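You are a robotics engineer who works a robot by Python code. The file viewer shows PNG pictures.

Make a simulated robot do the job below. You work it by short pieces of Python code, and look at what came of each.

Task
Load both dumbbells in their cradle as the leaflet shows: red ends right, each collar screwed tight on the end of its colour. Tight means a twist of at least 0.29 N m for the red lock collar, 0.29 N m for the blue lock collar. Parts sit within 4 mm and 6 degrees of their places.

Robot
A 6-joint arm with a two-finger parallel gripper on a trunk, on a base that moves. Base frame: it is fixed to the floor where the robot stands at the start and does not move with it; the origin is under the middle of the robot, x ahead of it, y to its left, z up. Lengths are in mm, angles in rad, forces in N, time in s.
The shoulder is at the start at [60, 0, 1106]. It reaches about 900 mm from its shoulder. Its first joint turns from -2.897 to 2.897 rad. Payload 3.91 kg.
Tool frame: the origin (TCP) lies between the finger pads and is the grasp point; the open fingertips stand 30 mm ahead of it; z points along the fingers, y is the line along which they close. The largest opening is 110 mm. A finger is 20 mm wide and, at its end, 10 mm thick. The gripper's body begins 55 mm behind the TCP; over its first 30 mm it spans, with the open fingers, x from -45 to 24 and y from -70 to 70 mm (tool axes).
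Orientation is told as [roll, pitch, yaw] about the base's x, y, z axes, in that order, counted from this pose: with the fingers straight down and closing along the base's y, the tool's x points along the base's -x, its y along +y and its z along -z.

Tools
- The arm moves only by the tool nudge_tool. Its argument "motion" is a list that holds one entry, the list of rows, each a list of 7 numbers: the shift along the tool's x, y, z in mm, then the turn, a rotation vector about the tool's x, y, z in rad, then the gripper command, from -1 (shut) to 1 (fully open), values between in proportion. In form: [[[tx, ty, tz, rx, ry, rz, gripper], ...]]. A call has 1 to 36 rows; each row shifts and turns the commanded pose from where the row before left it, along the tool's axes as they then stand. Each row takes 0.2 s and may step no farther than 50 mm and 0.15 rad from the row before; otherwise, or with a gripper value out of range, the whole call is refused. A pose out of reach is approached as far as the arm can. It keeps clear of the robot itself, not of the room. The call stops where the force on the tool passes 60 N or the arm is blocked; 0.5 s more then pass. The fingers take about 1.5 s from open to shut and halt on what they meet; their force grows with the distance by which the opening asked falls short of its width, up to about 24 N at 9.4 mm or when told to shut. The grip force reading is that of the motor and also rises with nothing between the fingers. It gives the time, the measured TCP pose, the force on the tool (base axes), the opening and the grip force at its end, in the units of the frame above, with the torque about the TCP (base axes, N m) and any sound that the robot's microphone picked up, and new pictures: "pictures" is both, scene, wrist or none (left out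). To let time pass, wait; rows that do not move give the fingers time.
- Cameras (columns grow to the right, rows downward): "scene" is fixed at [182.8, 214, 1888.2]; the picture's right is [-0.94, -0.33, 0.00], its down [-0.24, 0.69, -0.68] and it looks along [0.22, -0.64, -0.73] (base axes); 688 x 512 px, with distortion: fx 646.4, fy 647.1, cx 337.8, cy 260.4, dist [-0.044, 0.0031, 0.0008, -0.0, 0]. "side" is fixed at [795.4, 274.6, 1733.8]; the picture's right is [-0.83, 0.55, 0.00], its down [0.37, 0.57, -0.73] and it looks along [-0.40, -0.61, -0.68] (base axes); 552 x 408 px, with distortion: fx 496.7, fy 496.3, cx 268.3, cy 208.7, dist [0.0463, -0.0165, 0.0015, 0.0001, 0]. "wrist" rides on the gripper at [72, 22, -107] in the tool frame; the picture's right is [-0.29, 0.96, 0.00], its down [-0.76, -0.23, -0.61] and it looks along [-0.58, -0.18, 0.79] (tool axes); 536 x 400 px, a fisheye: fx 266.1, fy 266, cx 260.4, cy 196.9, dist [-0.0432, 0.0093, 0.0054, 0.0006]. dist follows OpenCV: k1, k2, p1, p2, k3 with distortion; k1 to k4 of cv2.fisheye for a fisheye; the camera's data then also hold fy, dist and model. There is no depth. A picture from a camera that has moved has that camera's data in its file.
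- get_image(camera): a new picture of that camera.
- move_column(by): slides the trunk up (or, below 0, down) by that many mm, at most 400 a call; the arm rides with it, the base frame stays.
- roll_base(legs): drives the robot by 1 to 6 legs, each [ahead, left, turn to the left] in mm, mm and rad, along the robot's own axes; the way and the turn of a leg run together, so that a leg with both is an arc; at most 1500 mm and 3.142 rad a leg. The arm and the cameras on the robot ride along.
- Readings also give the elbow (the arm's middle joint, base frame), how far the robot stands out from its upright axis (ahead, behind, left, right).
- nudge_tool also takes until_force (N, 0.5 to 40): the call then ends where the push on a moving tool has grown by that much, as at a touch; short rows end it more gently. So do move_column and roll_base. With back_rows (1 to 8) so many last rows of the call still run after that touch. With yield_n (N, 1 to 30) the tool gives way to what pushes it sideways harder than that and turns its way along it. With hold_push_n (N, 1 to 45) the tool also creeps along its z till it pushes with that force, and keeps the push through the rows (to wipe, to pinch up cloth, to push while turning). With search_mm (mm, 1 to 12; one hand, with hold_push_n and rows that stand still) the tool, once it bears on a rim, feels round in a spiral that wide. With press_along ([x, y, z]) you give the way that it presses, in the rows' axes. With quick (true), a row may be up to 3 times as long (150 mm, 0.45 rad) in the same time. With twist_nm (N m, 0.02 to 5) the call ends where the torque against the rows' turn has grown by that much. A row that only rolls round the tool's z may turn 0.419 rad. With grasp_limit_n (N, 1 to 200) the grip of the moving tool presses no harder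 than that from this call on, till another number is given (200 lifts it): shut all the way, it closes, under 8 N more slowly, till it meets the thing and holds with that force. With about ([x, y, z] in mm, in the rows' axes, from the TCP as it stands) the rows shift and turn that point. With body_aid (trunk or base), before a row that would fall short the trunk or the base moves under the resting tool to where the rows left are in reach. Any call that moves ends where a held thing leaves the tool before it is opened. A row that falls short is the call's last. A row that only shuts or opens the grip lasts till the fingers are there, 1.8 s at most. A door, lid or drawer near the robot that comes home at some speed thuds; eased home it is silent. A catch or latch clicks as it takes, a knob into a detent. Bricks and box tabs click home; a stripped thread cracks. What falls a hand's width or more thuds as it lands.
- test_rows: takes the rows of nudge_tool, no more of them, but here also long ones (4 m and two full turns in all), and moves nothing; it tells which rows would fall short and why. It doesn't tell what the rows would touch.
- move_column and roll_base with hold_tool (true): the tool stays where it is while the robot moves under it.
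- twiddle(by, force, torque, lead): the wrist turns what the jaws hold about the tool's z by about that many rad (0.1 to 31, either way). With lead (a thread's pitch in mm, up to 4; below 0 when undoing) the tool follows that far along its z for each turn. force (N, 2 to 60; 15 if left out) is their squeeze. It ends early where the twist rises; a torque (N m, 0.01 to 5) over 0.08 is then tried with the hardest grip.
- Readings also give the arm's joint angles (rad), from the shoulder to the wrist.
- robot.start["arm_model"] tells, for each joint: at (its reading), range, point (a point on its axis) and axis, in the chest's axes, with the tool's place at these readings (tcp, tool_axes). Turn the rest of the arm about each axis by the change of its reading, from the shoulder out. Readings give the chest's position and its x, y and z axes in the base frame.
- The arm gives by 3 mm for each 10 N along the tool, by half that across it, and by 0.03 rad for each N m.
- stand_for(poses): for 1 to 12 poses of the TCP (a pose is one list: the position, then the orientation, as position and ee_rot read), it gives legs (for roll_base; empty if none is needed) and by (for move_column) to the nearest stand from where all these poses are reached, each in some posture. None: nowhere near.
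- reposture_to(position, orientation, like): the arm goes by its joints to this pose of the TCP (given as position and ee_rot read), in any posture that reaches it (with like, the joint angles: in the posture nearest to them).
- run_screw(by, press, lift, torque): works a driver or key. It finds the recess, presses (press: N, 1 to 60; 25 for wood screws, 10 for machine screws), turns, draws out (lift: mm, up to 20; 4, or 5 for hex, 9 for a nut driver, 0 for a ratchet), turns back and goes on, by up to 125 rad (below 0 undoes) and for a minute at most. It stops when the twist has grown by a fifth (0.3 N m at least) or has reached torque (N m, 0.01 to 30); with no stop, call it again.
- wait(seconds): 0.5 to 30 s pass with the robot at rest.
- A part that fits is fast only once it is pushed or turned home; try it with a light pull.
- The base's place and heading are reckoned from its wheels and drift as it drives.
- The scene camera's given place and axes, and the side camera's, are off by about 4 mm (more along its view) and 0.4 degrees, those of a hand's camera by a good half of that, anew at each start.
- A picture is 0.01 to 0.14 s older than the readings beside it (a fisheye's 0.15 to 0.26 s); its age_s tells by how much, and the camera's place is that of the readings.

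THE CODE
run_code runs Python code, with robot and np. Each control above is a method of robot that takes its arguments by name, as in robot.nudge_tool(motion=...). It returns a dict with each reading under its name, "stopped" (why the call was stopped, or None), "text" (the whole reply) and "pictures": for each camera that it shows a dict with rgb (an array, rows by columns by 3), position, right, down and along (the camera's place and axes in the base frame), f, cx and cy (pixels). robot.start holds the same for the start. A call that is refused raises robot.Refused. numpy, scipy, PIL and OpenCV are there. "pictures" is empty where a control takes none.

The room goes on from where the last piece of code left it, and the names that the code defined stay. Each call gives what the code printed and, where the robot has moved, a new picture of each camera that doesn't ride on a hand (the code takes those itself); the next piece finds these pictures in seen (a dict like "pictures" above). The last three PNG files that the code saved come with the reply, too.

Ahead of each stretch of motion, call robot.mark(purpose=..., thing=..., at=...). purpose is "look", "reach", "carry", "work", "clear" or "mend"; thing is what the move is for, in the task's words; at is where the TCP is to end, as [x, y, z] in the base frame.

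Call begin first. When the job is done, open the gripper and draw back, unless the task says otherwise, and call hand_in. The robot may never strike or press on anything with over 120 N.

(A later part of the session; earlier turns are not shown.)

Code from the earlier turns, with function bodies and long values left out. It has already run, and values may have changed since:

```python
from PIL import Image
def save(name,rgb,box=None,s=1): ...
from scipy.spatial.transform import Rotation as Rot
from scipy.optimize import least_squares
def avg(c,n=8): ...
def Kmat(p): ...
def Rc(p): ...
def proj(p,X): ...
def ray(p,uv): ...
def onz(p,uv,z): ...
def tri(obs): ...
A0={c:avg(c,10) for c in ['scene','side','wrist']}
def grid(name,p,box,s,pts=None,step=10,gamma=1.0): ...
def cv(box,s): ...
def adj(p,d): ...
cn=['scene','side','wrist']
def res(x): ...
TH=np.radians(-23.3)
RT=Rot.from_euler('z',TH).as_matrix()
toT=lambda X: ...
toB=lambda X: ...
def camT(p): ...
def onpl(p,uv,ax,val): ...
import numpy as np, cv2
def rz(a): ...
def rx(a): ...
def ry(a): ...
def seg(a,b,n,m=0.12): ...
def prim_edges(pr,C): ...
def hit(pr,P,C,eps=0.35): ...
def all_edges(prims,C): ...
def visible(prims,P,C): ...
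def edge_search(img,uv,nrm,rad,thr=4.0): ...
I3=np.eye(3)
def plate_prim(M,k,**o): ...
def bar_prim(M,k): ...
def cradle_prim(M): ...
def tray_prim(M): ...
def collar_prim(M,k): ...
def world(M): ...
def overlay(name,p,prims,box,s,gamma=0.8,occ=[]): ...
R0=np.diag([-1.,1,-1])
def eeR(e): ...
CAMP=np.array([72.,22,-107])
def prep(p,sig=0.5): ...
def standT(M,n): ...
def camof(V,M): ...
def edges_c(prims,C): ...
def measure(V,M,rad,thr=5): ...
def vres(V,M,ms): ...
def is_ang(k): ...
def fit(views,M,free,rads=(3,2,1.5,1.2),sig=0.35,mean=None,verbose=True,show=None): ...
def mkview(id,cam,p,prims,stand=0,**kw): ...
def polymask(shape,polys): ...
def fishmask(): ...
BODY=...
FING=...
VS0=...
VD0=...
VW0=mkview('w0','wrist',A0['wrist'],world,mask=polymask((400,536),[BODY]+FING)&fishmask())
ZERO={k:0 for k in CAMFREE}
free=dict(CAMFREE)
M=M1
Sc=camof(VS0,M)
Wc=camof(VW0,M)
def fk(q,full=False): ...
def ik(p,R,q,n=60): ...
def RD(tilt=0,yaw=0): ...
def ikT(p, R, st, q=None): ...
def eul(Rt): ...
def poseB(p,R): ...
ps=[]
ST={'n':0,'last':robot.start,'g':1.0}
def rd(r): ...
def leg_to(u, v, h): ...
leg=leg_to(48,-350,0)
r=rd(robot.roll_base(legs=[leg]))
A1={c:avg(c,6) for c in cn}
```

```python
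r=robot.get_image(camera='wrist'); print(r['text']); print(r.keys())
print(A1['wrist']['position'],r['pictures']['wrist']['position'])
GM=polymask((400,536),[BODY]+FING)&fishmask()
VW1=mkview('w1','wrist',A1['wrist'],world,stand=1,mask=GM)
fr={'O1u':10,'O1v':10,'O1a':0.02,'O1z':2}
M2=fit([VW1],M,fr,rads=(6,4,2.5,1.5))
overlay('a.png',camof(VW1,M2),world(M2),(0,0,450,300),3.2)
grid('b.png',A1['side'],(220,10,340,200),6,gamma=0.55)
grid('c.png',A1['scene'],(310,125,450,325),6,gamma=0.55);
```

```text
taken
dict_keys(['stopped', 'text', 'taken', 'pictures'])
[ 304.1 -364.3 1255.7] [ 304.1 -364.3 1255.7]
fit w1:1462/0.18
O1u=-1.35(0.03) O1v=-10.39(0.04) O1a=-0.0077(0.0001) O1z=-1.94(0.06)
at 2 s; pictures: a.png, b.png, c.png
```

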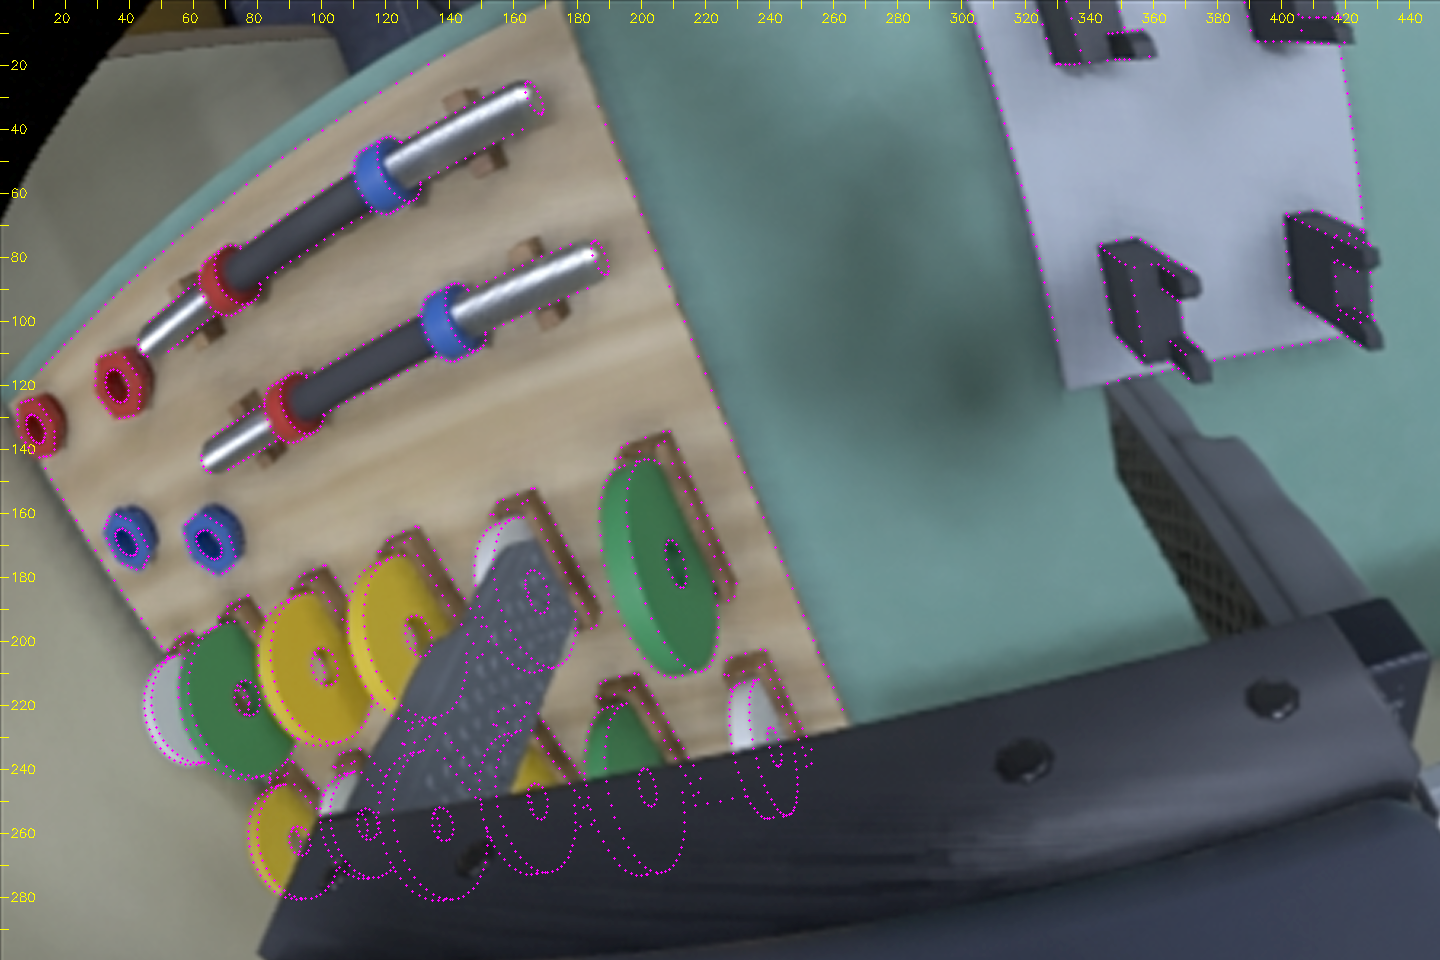

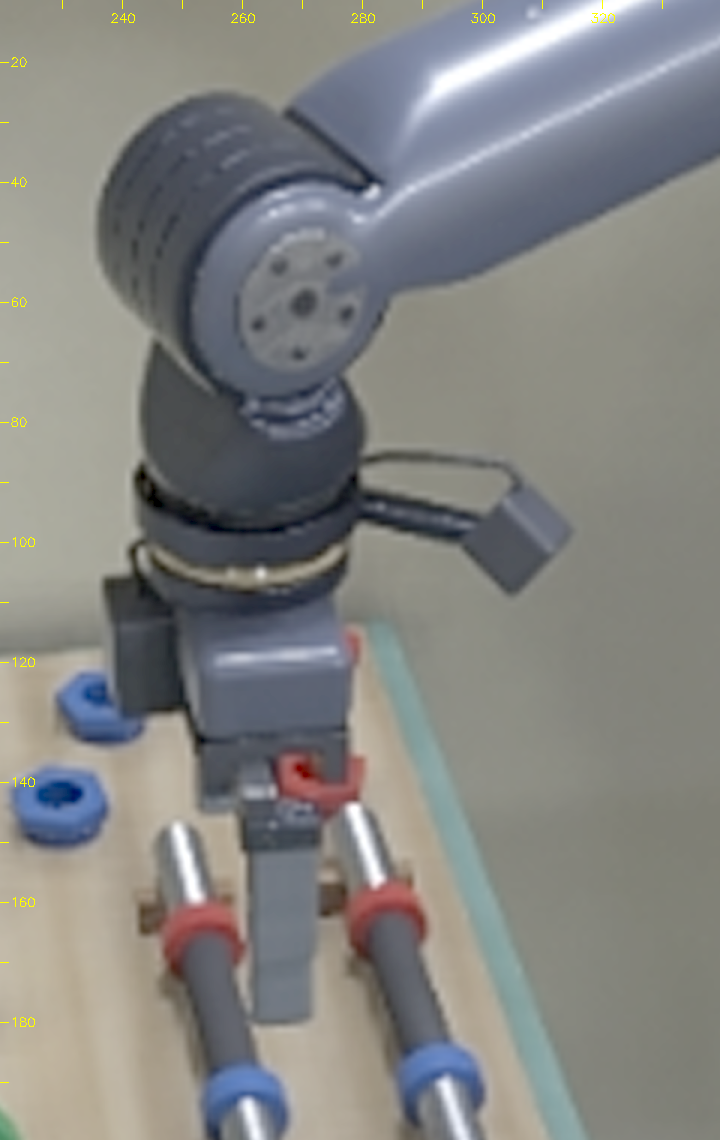

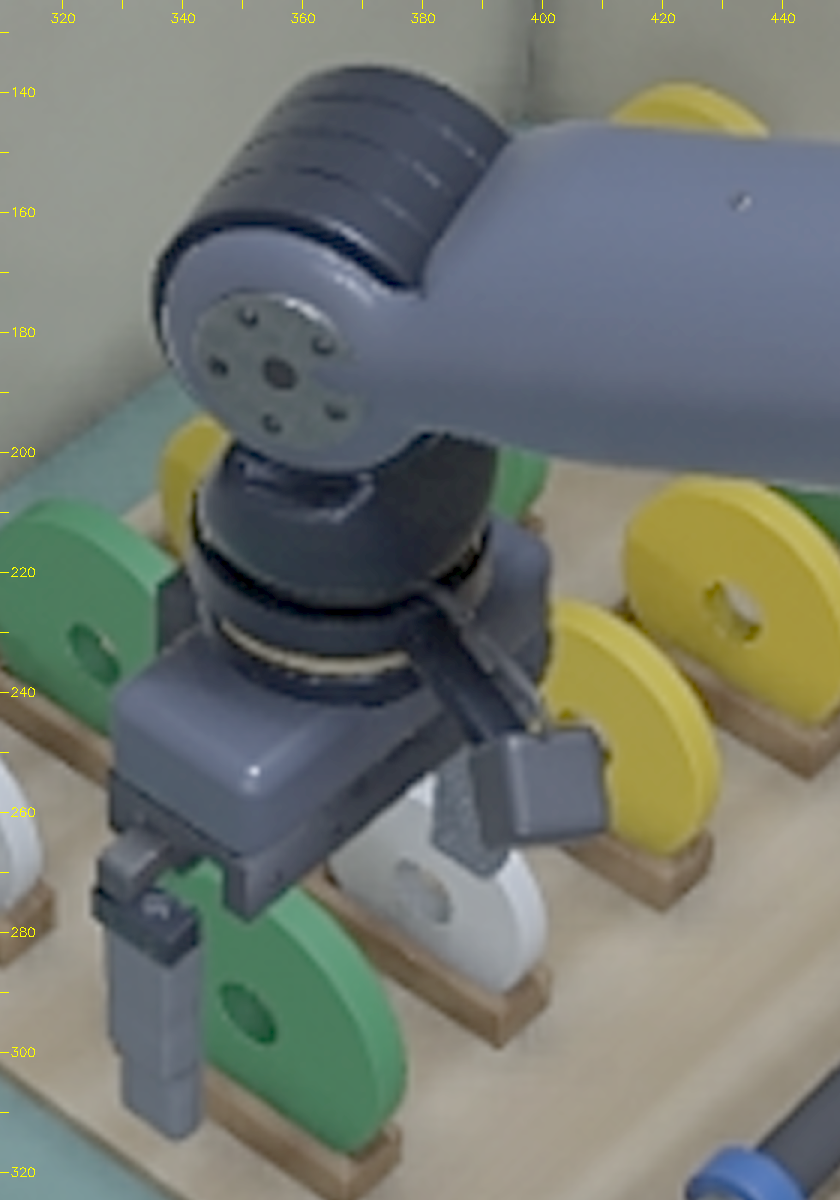

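```python
r1=ST['last']; Rt1=eeR(r1['ee_rot']); p=A1['wrist']
print((p['position']-r1['position'])@Rt1,(Rc(p)@Rt1).round(4))
ph=np.arctan2(22,72); el=np.arcsin(0.6068)
al=np.array([-np.cos(ph)*np.sin(el),-np.sin(ph)*np.sin(el),np.cos(el)]); rg=np.array([-np.sin(ph),np.cos(ph),0]); CAMR=np.array([rg,np.cross(al,rg),al]); print(CAMR.round(4))
def toolof(pT):   # tool pose (odometry table frame) from a wrist picture
    R=Rc(pT).T@CAMR; return pT['position']-R@CAMP,R
M.update({k:M2[k] for k in fr})
M.update(fw=10.,ft=10.,fz=30.,fs=6.,fw2=11.,ft2=14.,fo=0.)
def grip_prims(M,p,R,w,occ=False):
    o=[]; B=lambda n,c,h,**k:o.append(('box',n,p+R@np.array(c,float),R,tuple(h),dict(k,occ=1) if occ else k))
    for s in (-1,1):
        B('fing',(0,s*(w/2+M['fo']+M['ft']/2),(M['fz']-55)/2),(M['fw'],M['ft']/2,(M['fz']+55)/2),n=(5,3,16))
        B('fback',(0,s*(w/2+3+(M['ft2']-3)/2),(M['fs']-55)/2),(M['fw2'],(M['ft2']-3)/2,(M['fs']+55)/2),n=(4,3,10))
        B('car',(0,s*(w/2+7),-60),(12,9,10),occ=1)
    B('rail',(0,0,-63),(24,54,8),occ=1);B('hous',(0,0,-88),(25,56,17),occ=1);B('bump',(-35,0,-84),(11,17,16),occ=1)
    return o
def true_tool(M,pT,n):
    p,R=toolof(pT); Rs,t=standT(M,n); return Rs@p+t,Rs@R
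pw1=camT(A1['wrist']); pw0=camT(A0['wrist'])
gp=grip_prims(M,*true_tool(M,pw1,1),110)
for pr in gp: pr[5].pop('occ',None)
ims=[overlay(None,camof(VD0,M)|{'rgb':A1['side']['rgb']},gp,(225,85,325,190),7,gamma=0.55),overlay(None,camof(VS0,M)|{'rgb':A1['scene']['rgb']},gp,(315,215,415,320),7,gamma=0.55)]
Image.fromarray(np.hstack(ims)).save('a.png')
overlay('b.png',camof(VW1,M),gp,(70,90,480,320),3.5,gamma=0.55);
```

```text
[  73.21644785   21.02733329 -105.92012565] [[-2.903e-01  9.569e-01  6.000e-04]
 [-7.605e-01 -2.304e-01 -6.071e-01]
 [-5.808e-01 -1.767e-01  7.947e-01]]
[[-0.2922  0.9564  0.    ]
 [-0.7602 -0.2323 -0.6068]
 [-0.5803 -0.1773  0.7949]]
Traceback (most recent call last):
  File "code16", line 21, in <module>
    gp=grip_prims(M,*true_tool(M,pw1,1),110)
  File "code16", line 13, in grip_prims
    B('fing',(0,s*(w/2+M['fo']+M['ft']/2),(M['fz']-55)/2),(M['fw'],M['ft']/2,(M['fz']+55)/2),n=(5,3,16))
    ~^^^^^^^^^^^^^^^^^^^^^^^^^^^^^^^^^^^^^^^^^^^^^^^^^^^^^^^^^^^^^^^^^^^^^^^^^^^^^^^^^^^^^^^^^^^^^^^^^^^
TypeError: grip_prims.<locals>.<lambda>() got multiple values for argument 'n'
at 2 s; pictures: none, as the robot has not moved
```

```python
r=rd(robot.wait(seconds=0.5)); print(r['text'])
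Rt1=eeR(r['ee_rot']); p=robot.get_image(camera='wrist')['pictures']['wrist']
print((p['position']-r['position'])@Rt1,(Rc(p)@Rt1).round(4))
def grip_prims(M,p,R,w,occ=False):
    o=[]
    def B(nm,c,h,**k): o.append(('box',nm,p+R@np.array(c,float),R,tuple(h),dict(k,occ=1) if occ else k))
    for s in (-1,1):
        B('fing',(0,s*(w/2+M['fo']+M['ft']/2),(M['fz']-55)/2),(M['fw'],M['ft']/2,(M['fz']+55)/2),n=(5,3,16))
        B('fback',(0,s*(w/2+3+(M['ft2']-3)/2),(M['fs']-55)/2),(M['fw2'],(M['ft2']-3)/2,(M['fs']+55)/2),n=(4,3,10))
        B('car',(0,s*(w/2+7),-60),(12,9,10),occ=1)
    B('rail',(0,0,-63),(24,54,8),occ=1);B('hous',(0,0,-88),(25,56,17),occ=1);B('bump',(-35,0,-84),(11,17,16),occ=1)
    return o
gp=grip_prims(M,*true_tool(M,pw1,1),110)
for pr in gp: pr[5].pop('occ',None)
ims=[overlay(None,camof(VD0,M)|{'rgb':A1['side']['rgb']},gp,(225,85,325,190),7,gamma=0.55),overlay(None,camof(VS0,M)|{'rgb':A1['scene']['rgb']},gp,(315,215,415,320),7,gamma=0.55)]
Image.fromarray(np.hstack(ims)).save('a.png')
overlay('b.png',camof(VW1,M),gp,(70,90,480,320),3.5,gamma=0.55);
```

```text
time_s: 2.8
position: [362.8, -413.4, 1148.4]
ee_rot: [0.002, -0.003, -0.405]
force: [0.0, -0.8, -0.2]
mean force: [-0.23, 0.0, 0.34]
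moment: [0.03, -0.01, 0.0]
grip_width: 110.0
grasp_force: 0.0
joint angles: [-0.293, 0.354, 0.0, 1.463, -0.003, 1.332, 0.295]
elbow: [59.3, -373.5, 1458.1]
trunk travel left (down, up): [-545.0, 45.0]
robot x, y, heading: [-92.0, -340.9, -0.405]
stands out: [497.0, 298.0, 296.0, 298.0]
chest position: [-105.2, -341.6, 1107.9]
chest axes: [[0.919, -0.3941, 0.0074], [0.3941, 0.9191, 0.0074], [-0.0097, -0.0038, 0.9999]]
[  72.93017677   23.10210849 -105.0732692 ] [[-0.2898  0.9571  0.0019]
 [-0.7616 -0.2294 -0.6061]
 [-0.5796 -0.1771  0.7954]]
at 3 s; pictures: scene, side, a.png, b.png
```

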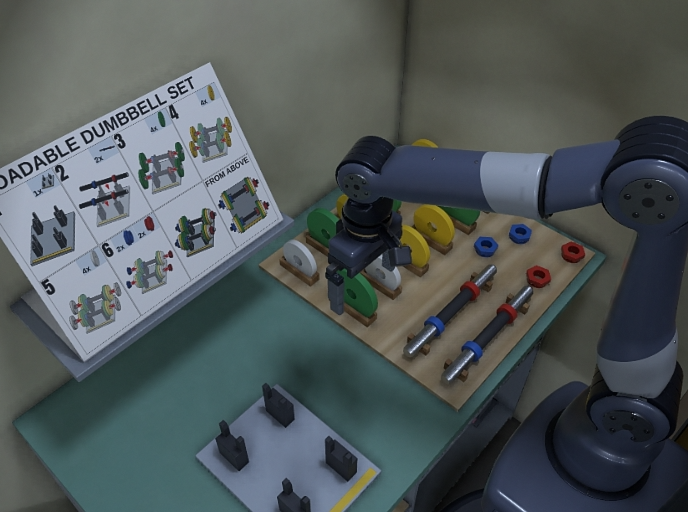

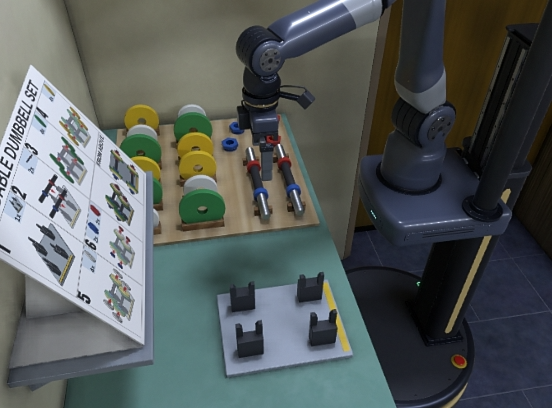

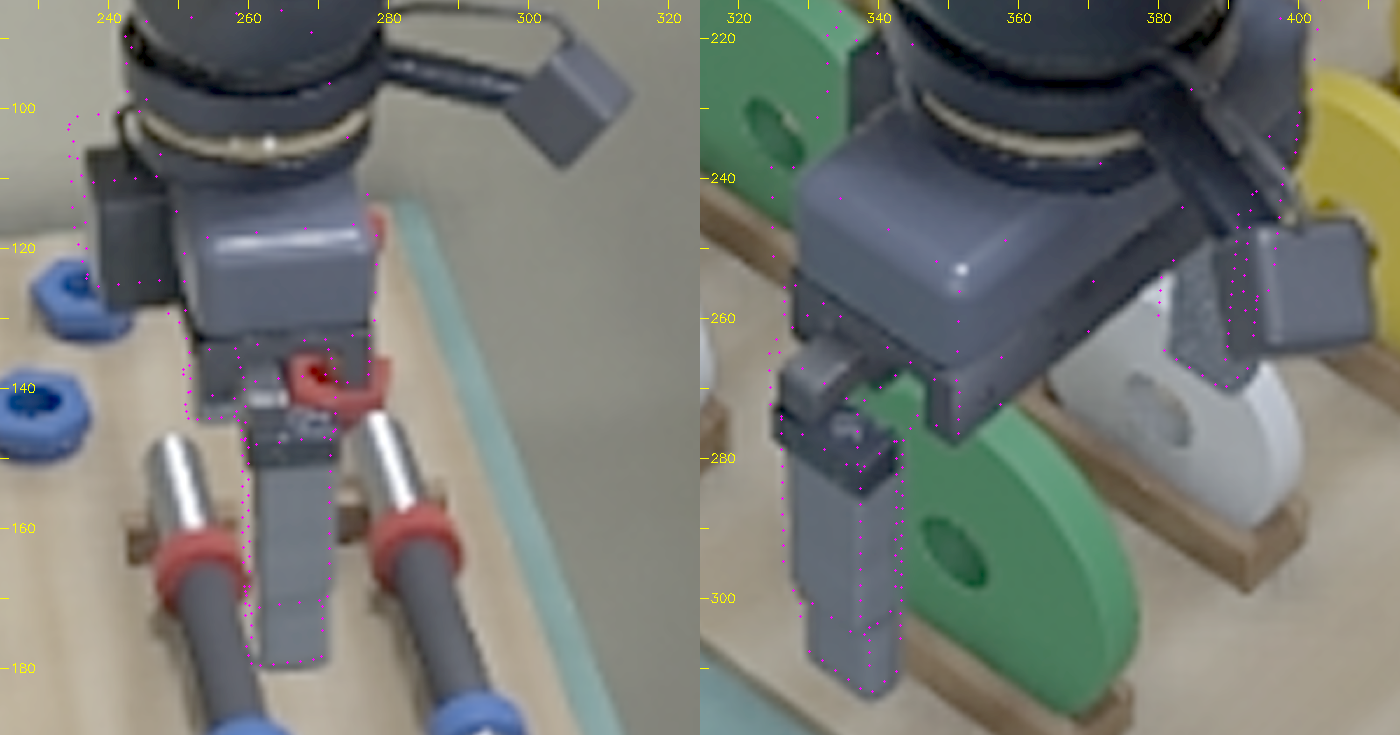

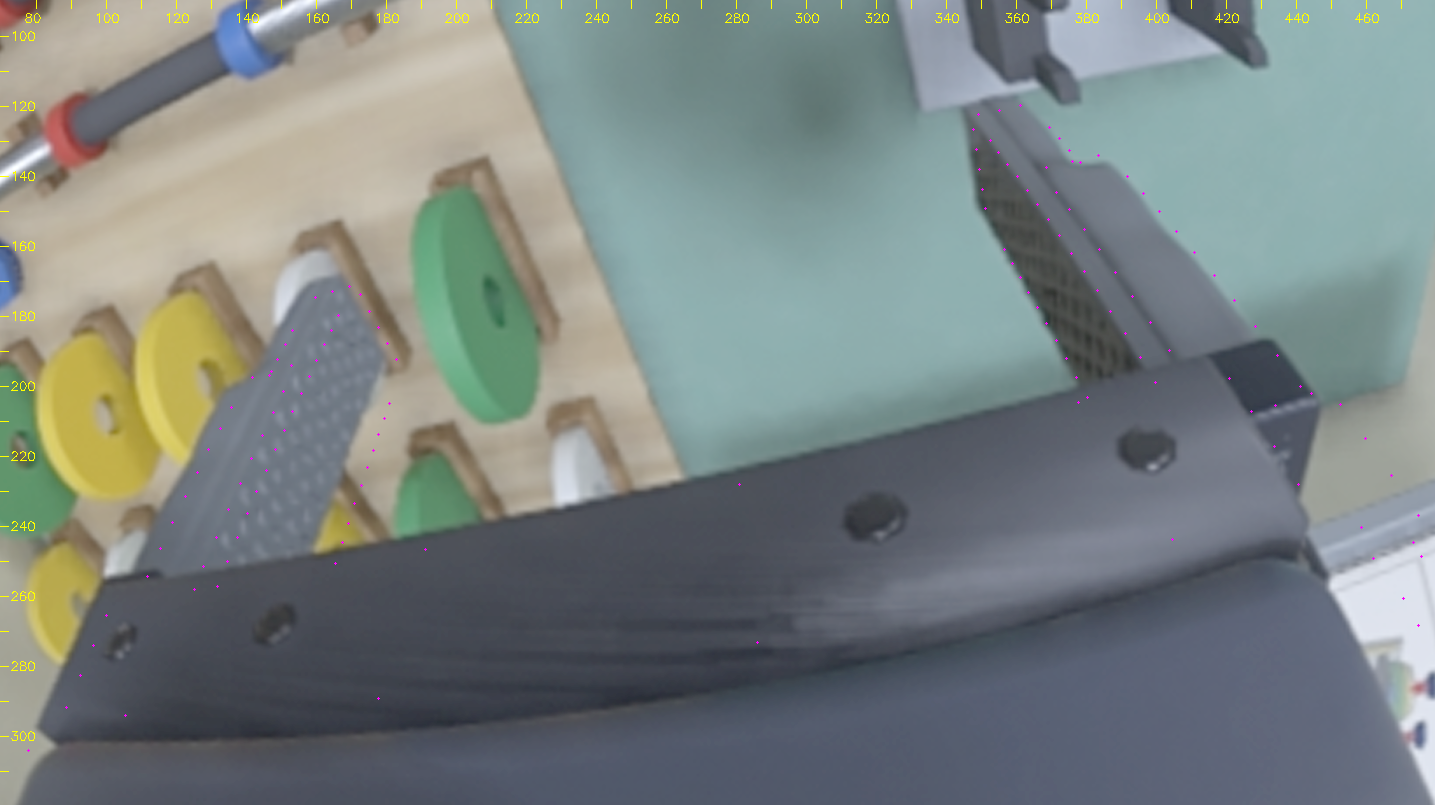

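```python
print(p['position'],A1['wrist']['position'],Rc(p)-Rc(A1['wrist']))
print('tcp from cam',toB(toolof(camT(p))[0]),eul(toolof(camT(p))[1]))
print('tcp from cam0',toB(toolof(pw0)[0]),eul(toolof(pw0)[1]))
def only_f(n): return n in ('fing',)
def mkgrip(id,pT,n,w):   # the fingers as seen by the wrist camera
    return lambda M:[x for x in grip_prims(M,*true_tool(M,pT,n),w) ]
BM=polymask((400,536),[BODY])
VG0=mkview('g0','wrist',A0['wrist'],mkgrip('g0',pw0,0,110),stand=0,mask=BM,use=only_f,w=3)
VG1=mkview('g1','wrist',A1['wrist'],mkgrip('g1',pw1,1,110),stand=1,mask=BM,use=only_f,w=3)
VGs=mkview('gs','scene',A1['scene'],mkgrip('',pw1,1,110),use=only_f,mask=polymask((512,688),[[(386,243),(414,243),(414,268),(386,268)]]))
VGd=mkview('gd','side',A1['side'],mkgrip('',pw1,1,110),use=only_f)
VS1=mkview('s1','scene',A1['scene'],lambda M:cradle_prim(M))
free.update({'O1u':10,'O1v':10,'O1a':0.02,'fo':0.5,'fz':0.5,'fw':0.3,'ft':0.5})
M['O1z']=0
mean0={**ZERO,'fo':0,'fz':30,'fw':10,'ft':10}
M3=fit([VS0,VD0,VW0,VW1,VG0,VG1,VGs,VGd,VS1],M,free,rads=(3,2.5,1.5,1.2,1.0),mean=mean0)
gp=grip_prims(M3,*true_tool(M3,pw1,1),110)
ims=[overlay(None,camof(VGd,M3),gp,(225,85,325,190),7,gamma=0.55),overlay(None,camof(VGs,M3),gp,(315,215,415,320),7,gamma=0.55)]
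Image.fromarray(np.hstack(ims)).save('a.png')
ims=[overlay(None,camof(VG0,M3),gp if 0 else VG0['prims'](M3),b,7,gamma=0.55) for b in [(95,155,195,265),(335,105,435,215)]]
Image.fromarray(np.hstack(ims)).save('b.png')
```

```text
[ 304.5 -363.5 1253.3] [ 304.1 -364.3 1255.7] [[-0.00044717  0.00037569  0.00054606]
 [ 0.00091295 -0.00059555 -0.00141054]
 [-0.00057147  0.00151206 -0.00108158]]
tcp from cam [ 362.30411409 -411.9712464  1146.40648913] [ 3.87728770e-04 -1.59548566e-03 -4.02446239e-01]
tcp from cam0 [ 449.88719226  110.36744595 1149.69186721] [ 0.00043916 -0.00140851  0.00166905]
fit s0:2150/0.12 d0:1784/0.14 w0:587/0.20 w1:1442/0.15 g0:41/0.43 g1:51/0.20 gs:34/0.71 gd:29/0.48 s1:280/0.15
S0=-2.79(0.56) S1=2.46(0.39) S2=0.43(0.79) S3=-0.0031(0.0004) S4=0.0004(0.0005) S5=-0.0036(0.0003) D0=0.84(0.53) D1=0.84(0.30) D2=-0.27(0.82) D3=-0.0053(0.0004) D4=0.0013(0.0005) D5=0.0012(0.0004) H0=1.53(0.07) H1=-0.06(0.25) H2=-0.68(0.40) H3=0.0020(0.0005) H4=0.0007(0.0004) H5=0.0001(0.0003) tu0=325.57(0.31) tu1=868.63(0.49) tv0=-880.27(0.54) tv1=-334.41(0.28) tz=823.92(0.43) RG=57.93(0.07) RY=51.69(0.07) RW=44.84(0.08) tG=14.60(0.12) tY=14.29(0.14) tW=13.16(0.14) rh=13.05(0.06) kwG=53.86(0.15) kwY=51.36(0.17) kwW=47.76(0.19) kdG=14.91(0.20) kdY=14.02(0.29) kdW=14.01(0.21) kh=18.21(0.15) bL=151.74(0.16) br=12.49(0.05) fr=19.59(0.05) f0=55.43(0.10) f1=70.66(0.11) hr=12.52(0.07) cu=486.17(0.23) cv=-46.79(0.21) cz=823.97(0.43) chu=129.76(0.10) chv=100.21(0.07) crow=75.55(0.05) pw=25.82(0.05) p0=45.04(0.06) p1=68.00(0.07) pz=878.43(0.43) g0=13.46(0.07) g1=54.25(0.10) af=47.39(0.15) ch=20.04(0.32) crh=12.13(0.08) cyaw=-0.0008(0.0005) G1u=626.19(0.29) G1v=-379.65(0.33) G1z=883.18(0.45) G1ku=628.50(0.32) G1kv=-380.05(0.35) W1u=625.30(0.33) W1v=-471.20(0.44) W1z=869.20(0.53) W1ku=628.71(0.36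) W1kv=-471.46(0.40) Y1u=625.30(0.32) Y1v=-561.60(0.46) Y1z=877.04(0.50) Y1ku=627.84(0.37) Y1kv=-561.88(0.46) Y2u=625.32(0.34) Y2v=-652.95(0.51) Y2z=876.80(0.51) Y2ku=628.22(0.39) Y2kv=-652.94(0.52) G2u=625.92(0.36) G2v=-743.84(0.57) G2z=882.52(0.51) G2ku=627.64(0.41) G2kv=-744.29(0.55) W2u=624.49(0.40) W2v=-834.35(0.67) W2z=869.97(0.56) W2ku=628.31(0.49) W2kv=-835.49(0.70) W3u=781.59(0.40) W3v=-380.05(0.38) W3z=869.39(0.52) W3ku=784.86(0.40) W3kv=-380.19(0.37) G3u=782.69(0.40) G3v=-471.32(0.44) G3z=881.77(0.54) G3ku=784.78(0.40) G3kv=-471.19(0.40) Y3u=781.63(0.40) Y3v=-561.97(0.51) Y3z=876.46(0.56) Y3ku=784.16(0.46) Y3kv=-562.05(0.49) G4u=782.37(0.39) G4v=-652.77(0.54) G4z=882.49(0.53) G4ku=784.28(0.46) G4kv=-653.00(0.52) W4u=780.78(0.43) W4v=-743.03(0.62) W4z=870.14(0.58) W4ku=784.86(0.50) W4kv=-744.45(0.58) Y4u=781.50(0.42) Y4v=-834.78(0.63) Y4z=876.67(0.54) Y4ku=784.87(0.47) Y4kv=-834.56(0.61) B1u=465.29(0.28) B1v=-506.42(0.38) B1z=849.03(0.46) B1a=-0.0008(0.0006) B2u=374.46(0.28) B2v=-506.41(0.38) B2z=849.11(0.46) B2a=-0.0015(0.0006) b1u=518.16(0.35) b1v=-714.10(0.52) b1a=0.6460(0.0229) b2u=482.44(0.37) b2v=-803.55(0.57) b2a=-0.1664(0.0242) r1u=381.71(0.34) r1v=-714.24(0.53) r1a=0.2056(0.0226) r2u=361.54(0.38) r2v=-832.75(0.60) r2a=0.1748(0.0270) O1u=-2.66(0.19) O1v=-9.76(0.25) O1a=-0.0073(0.0004) fo=-0.22(0.14) fz=31.58(0.39) fw=9.99(0.05) ft=9.43(0.07)
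at 3 s; pictures: a.png, b.png
```

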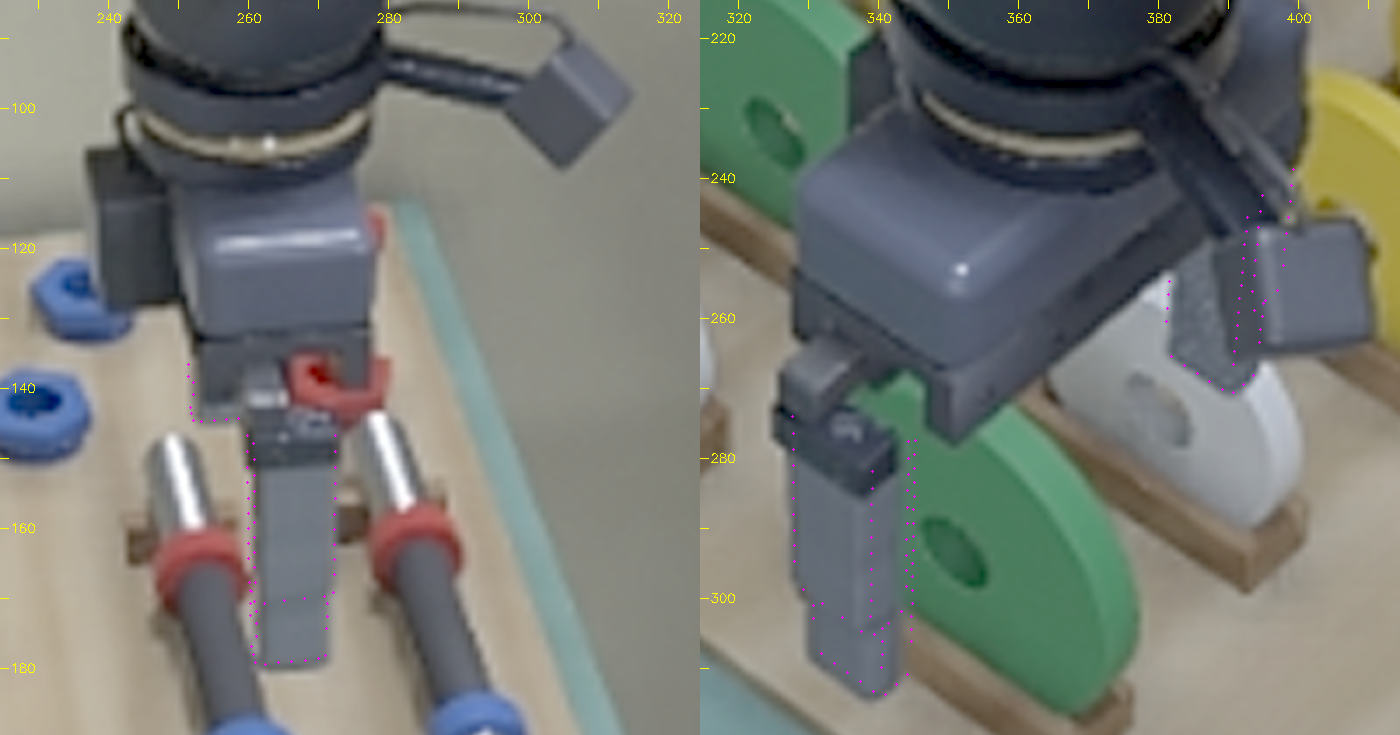

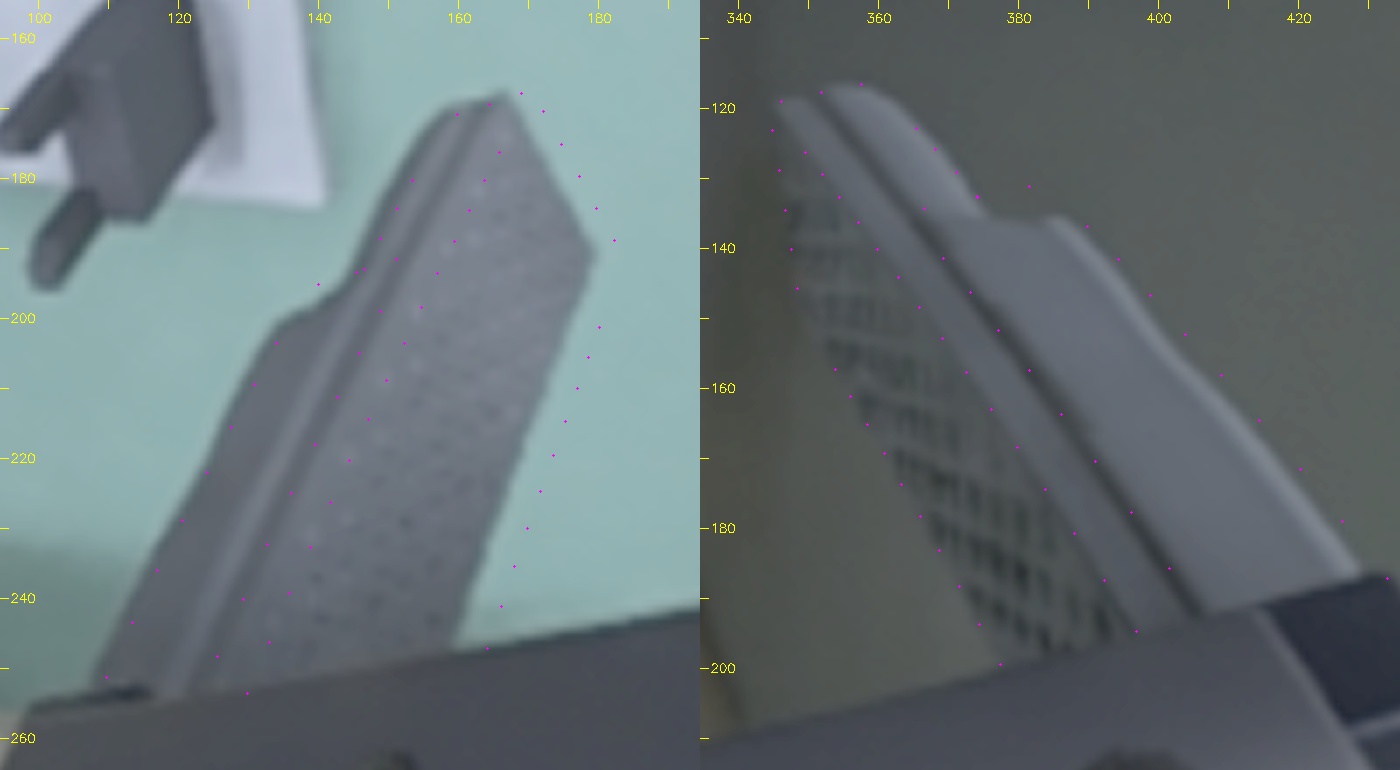

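```python
def camtool(M,p):
    d=np.array([M['H%d'%i] for i in range(6)]); q=dict(p)
    q['position']=CAMP+d[:3]@CAMR; Rm=Rot.from_rotvec(d[3:]).as_matrix().T@CAMR
    q['right'],q['down'],q['along']=Rm; return q
obs=[((10,-55,30),(166.7,167.7)),((-10,-55,30),(180,191)),((10,55,30),(345.7,118.6)),((-10,55,30),(347.9,147.3))]
def rr(x):
    m={'H%d'%i:x[i] for i in range(6)}; q=camtool(m,A0['wrist'])
    return np.r_[np.concatenate([(proj(q,X)[0]-uv)/0.5 for X,uv in obs]),x[:3]/2,x[3:]/0.003]
s=least_squares(rr,np.zeros(6),x_scale=[1,1,1,.002,.002,.002]); print(s.x.round(4),s.fun.round(1))
Mh=dict(M3); Mh.update({'H%d'%i:s.x[i] for i in range(6)}); Mh.update(fo=0,fz=30,fw=10,ft=10)
_old=prim_edges
def prim_edges(pr,C):
    if pr[0]=='lines':
        P=[];T=[]
        for a,b,n in pr[5]['segs']:
            p_,t_=seg(np.array(a,float),np.array(b,float),n,0.08);P.append(p_);T.append(t_)
        return np.vstack(P)@pr[3].T+pr[2],np.vstack(T)@pr[3].T
    return _old(pr,C)
_oldhit=hit
def hit(pr,P,C,eps=0.35):
    return np.zeros(len(P),bool) if pr[0]=='lines' else _oldhit(pr,P,C,eps)
def pad_prims(M,p,R,w):
    sg=[];a=M['fw'];z=M['fz']
    for s in (-1,1):
        y=s*(w/2+M['fo']); sg+=[((a,y,z),(-a,y,z),10),((-a,y,z),(-a,y,-8),20),((a,y,z),(a,y,-25),10)]
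    return [('lines','pad',p,R,(0,),dict(segs=sg))]
VG0=mkview('g0','wrist',A0['wrist'],lambda M:pad_prims(M,*true_tool(M,pw0,0),110),stand=0,mask=BM,w=2)
VG1=mkview('g1','wrist',A1['wrist'],lambda M:pad_prims(M,*true_tool(M,pw1,1),110),stand=1,mask=BM,w=2)
HF={'H%d'%i:(2 if i<3 else 0.003) for i in range(6)}
Mh=fit([VG0,VG1],Mh,{**HF,'fw':0.3,'fo':0.3,'fz':0.3},rads=(2,1.5,1.2),mean=mean0)
ims=[np.hstack([overlay(None,camof(V,Mh),V['prims'](Mh),b,6,gamma=0.55) for b in [(95,155,195,265),(335,105,435,215)]]) for V in (VG0,VG1)]
Image.fromarray(np.vstack(ims)).save('b.png')
pn=avg('wrist',4); print(np.abs(cv2.GaussianBlur(pn['f32'],(0,0),1)-cv2.GaussianBlur(A1['wrist']['f32'],(0,0),1)).max(),pn['position'])
```

```text
[ 2.4780e+00  3.2930e-01  1.2045e+00 -1.2000e-03  2.4000e-03 -3.0000e-04] [ 0.  -1.4  0.8  1.3 -2.6 -1.5  2.3  1.9  1.2  0.2  0.6 -0.4  0.8 -0.1]
fit g0:71/0.12 g1:71/0.11
H0=3.05(0.28) H1=0.28(0.33) H2=0.66(0.79) H3=-0.0024(0.0019) H4=0.0007(0.0017) H5=-0.0033(0.0009) fw=9.78(0.06) fo=0.07(0.27) fz=29.99(0.30)
77.18684 [ 304.5 -363.5 1253.3]
at 3 s; pictures: b.png
```

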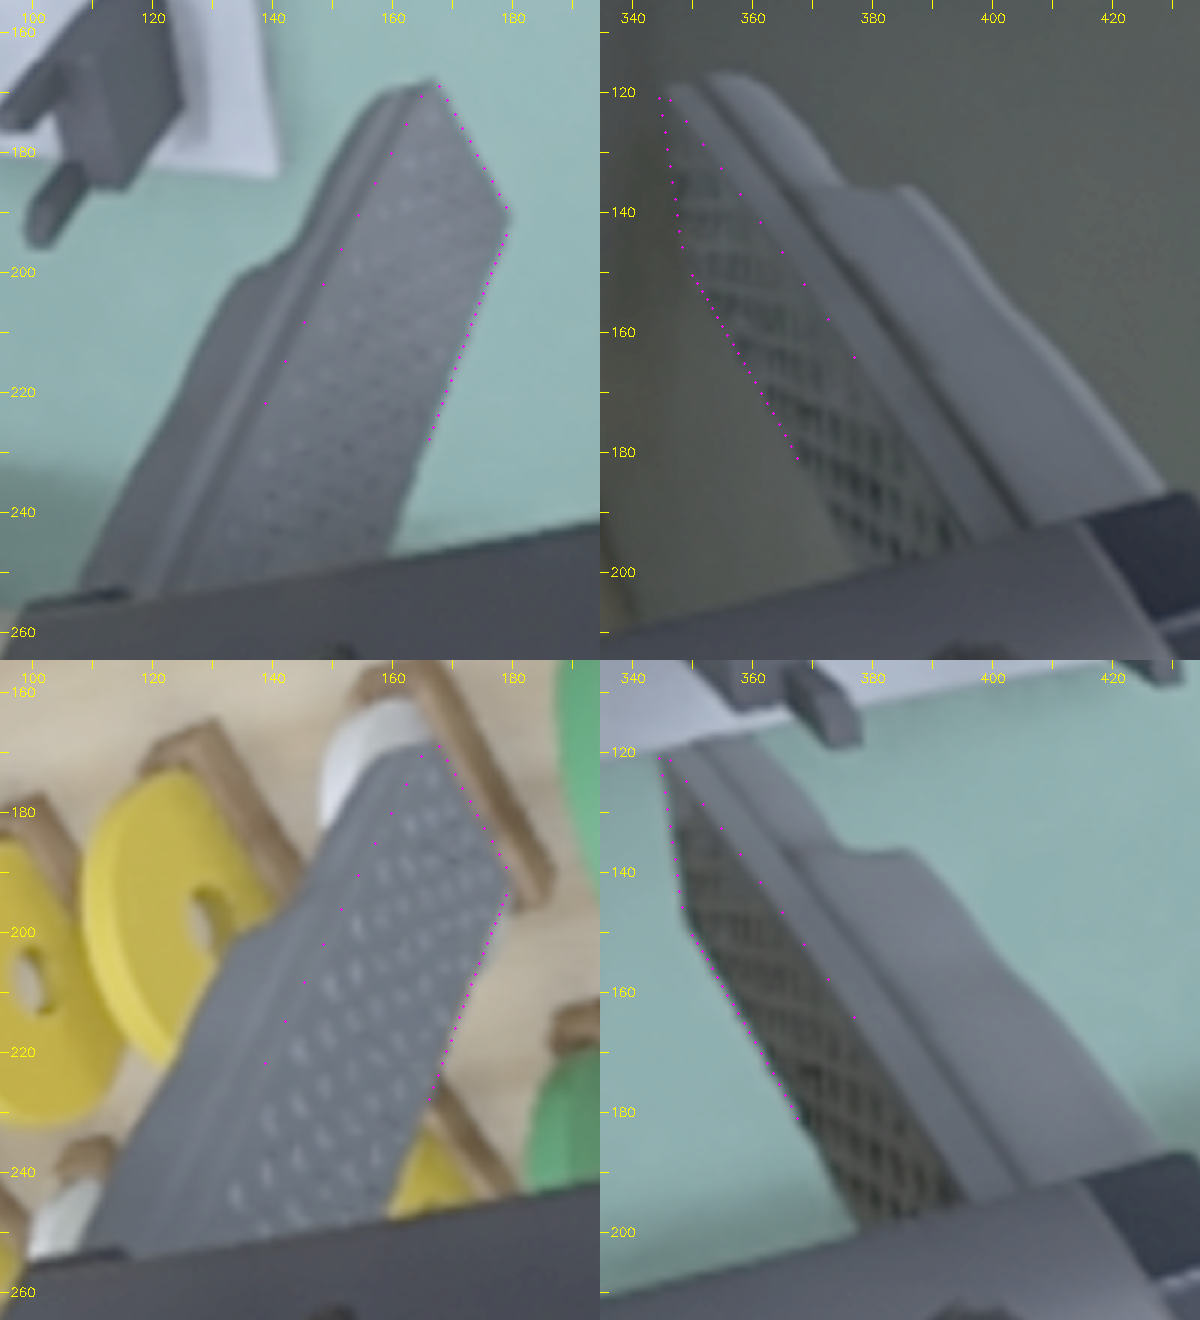

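```python
pn=avg('wrist',6)
VW2=mkview('w2','wrist',pn,world,stand=1,mask=GM)
M=dict(Mh)
def vfree(id,sp=0.8,sa=0.0012):
    for i in range(6): M.setdefault('%s_%d'%(id,i),0.)
    return {'%s_%d'%(id,i):(sp if i<3 else sa) for i in range(6)}
fr_=dict(free); fr_.pop('ft'); fr_.update(HF); fr_.update(fw=0.3,fo=0.3,fz=0.3)
for i in ('w0','w1','w2'): fr_.update(vfree(i))
mean0.update({k:0 for k in fr_ if '_' in k})
def pads_view(id,p,w): # fingers, in the tool frame itself
    V=mkview(id,'wrist',p,None,mask=BM,w=2); V['p']=dict(V['p'],position=CAMP.copy()); V['Rm']=CAMR.copy(); V['stand']=0
    V['prims']=lambda M:pad_prims(M,np.zeros(3),I3,w); return V
VG0=pads_view('g0',A0['wrist'],110);VG1=pads_view('g1',A1['wrist'],110)
M4=fit([VS0,VD0,VW0,VW1,VW2,VG0,VG1,VS1],M,fr_,rads=(2.5,1.5,1.2,1.0),mean=mean0,show=lambda k:k[0] in 'SDHOwB' or k in('tz','cz','pz','cu','cv','fw','fo','fz'))
for V in (VW1,VW2): print(camof(V,M4)['position'],V['p']['position'])
```

```text
fit s0:2154/0.13 d0:1785/0.14 w0:589/0.19 w1:1439/0.13 w2:1443/0.14 g0:69/0.13 g1:70/0.13 s1:279/0.15
S0=-4.32(0.85) S1=1.11(0.82) S2=-0.53(1.01) S3=-0.0024(0.0005) S4=-0.0011(0.0006) S5=-0.0029(0.0004) D0=-0.66(0.76) D1=0.12(0.87) D2=-0.11(0.99) D3=-0.0047(0.0005) D4=-0.0001(0.0006) D5=0.0018(0.0004) H0=2.85(0.15) H1=0.93(0.21) H2=-0.36(0.57) H3=0.0006(0.0008) H4=0.0021(0.0009) H5=-0.0024(0.0007) tz=823.69(0.49) cu=486.25(0.39) cv=-46.98(0.45) cz=823.74(0.49) pz=878.13(0.49) B1u=465.69(0.37) B1v=-506.49(0.40) B1z=848.60(0.51) B1a=-0.0003(0.0006) B2u=374.91(0.39) B2v=-506.55(0.40) B2z=848.57(0.51) B2a=-0.0005(0.0006) O1u=-4.31(0.73) O1v=-11.08(0.70) O1a=-0.0093(0.0012) fo=0.41(0.21) fz=29.98(0.29) fw=9.83(0.05) w0_0=-0.76(0.64) w0_1=-1.50(0.51) w0_2=-0.76(0.57) w0_3=0.0012(0.0008) w0_4=-0.0014(0.0009) w0_5=0.0012(0.0008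) w1_0=-0.68(0.57) w1_1=-0.14(0.53) w1_2=0.72(0.49) w1_3=0.0013(0.0008) w1_4=0.0017(0.0007) w1_5=0.0013(0.0008) w2_0=0.67(0.57) w2_1=0.50(0.53) w2_2=-1.21(0.49) w2_3=-0.0008(0.0008) w2_4=0.0003(0.0007) w2_5=0.0002(0.0008)
[ 421.33584285 -222.86075346 1255.89830849] [ 423.39677115 -214.30462939 1255.7       ]
[ 421.15723509 -220.47902064 1255.41664653] [ 423.4477133  -213.41165409 1253.3       ]
at 3 s; pictures: none, as the robot has not moved
```

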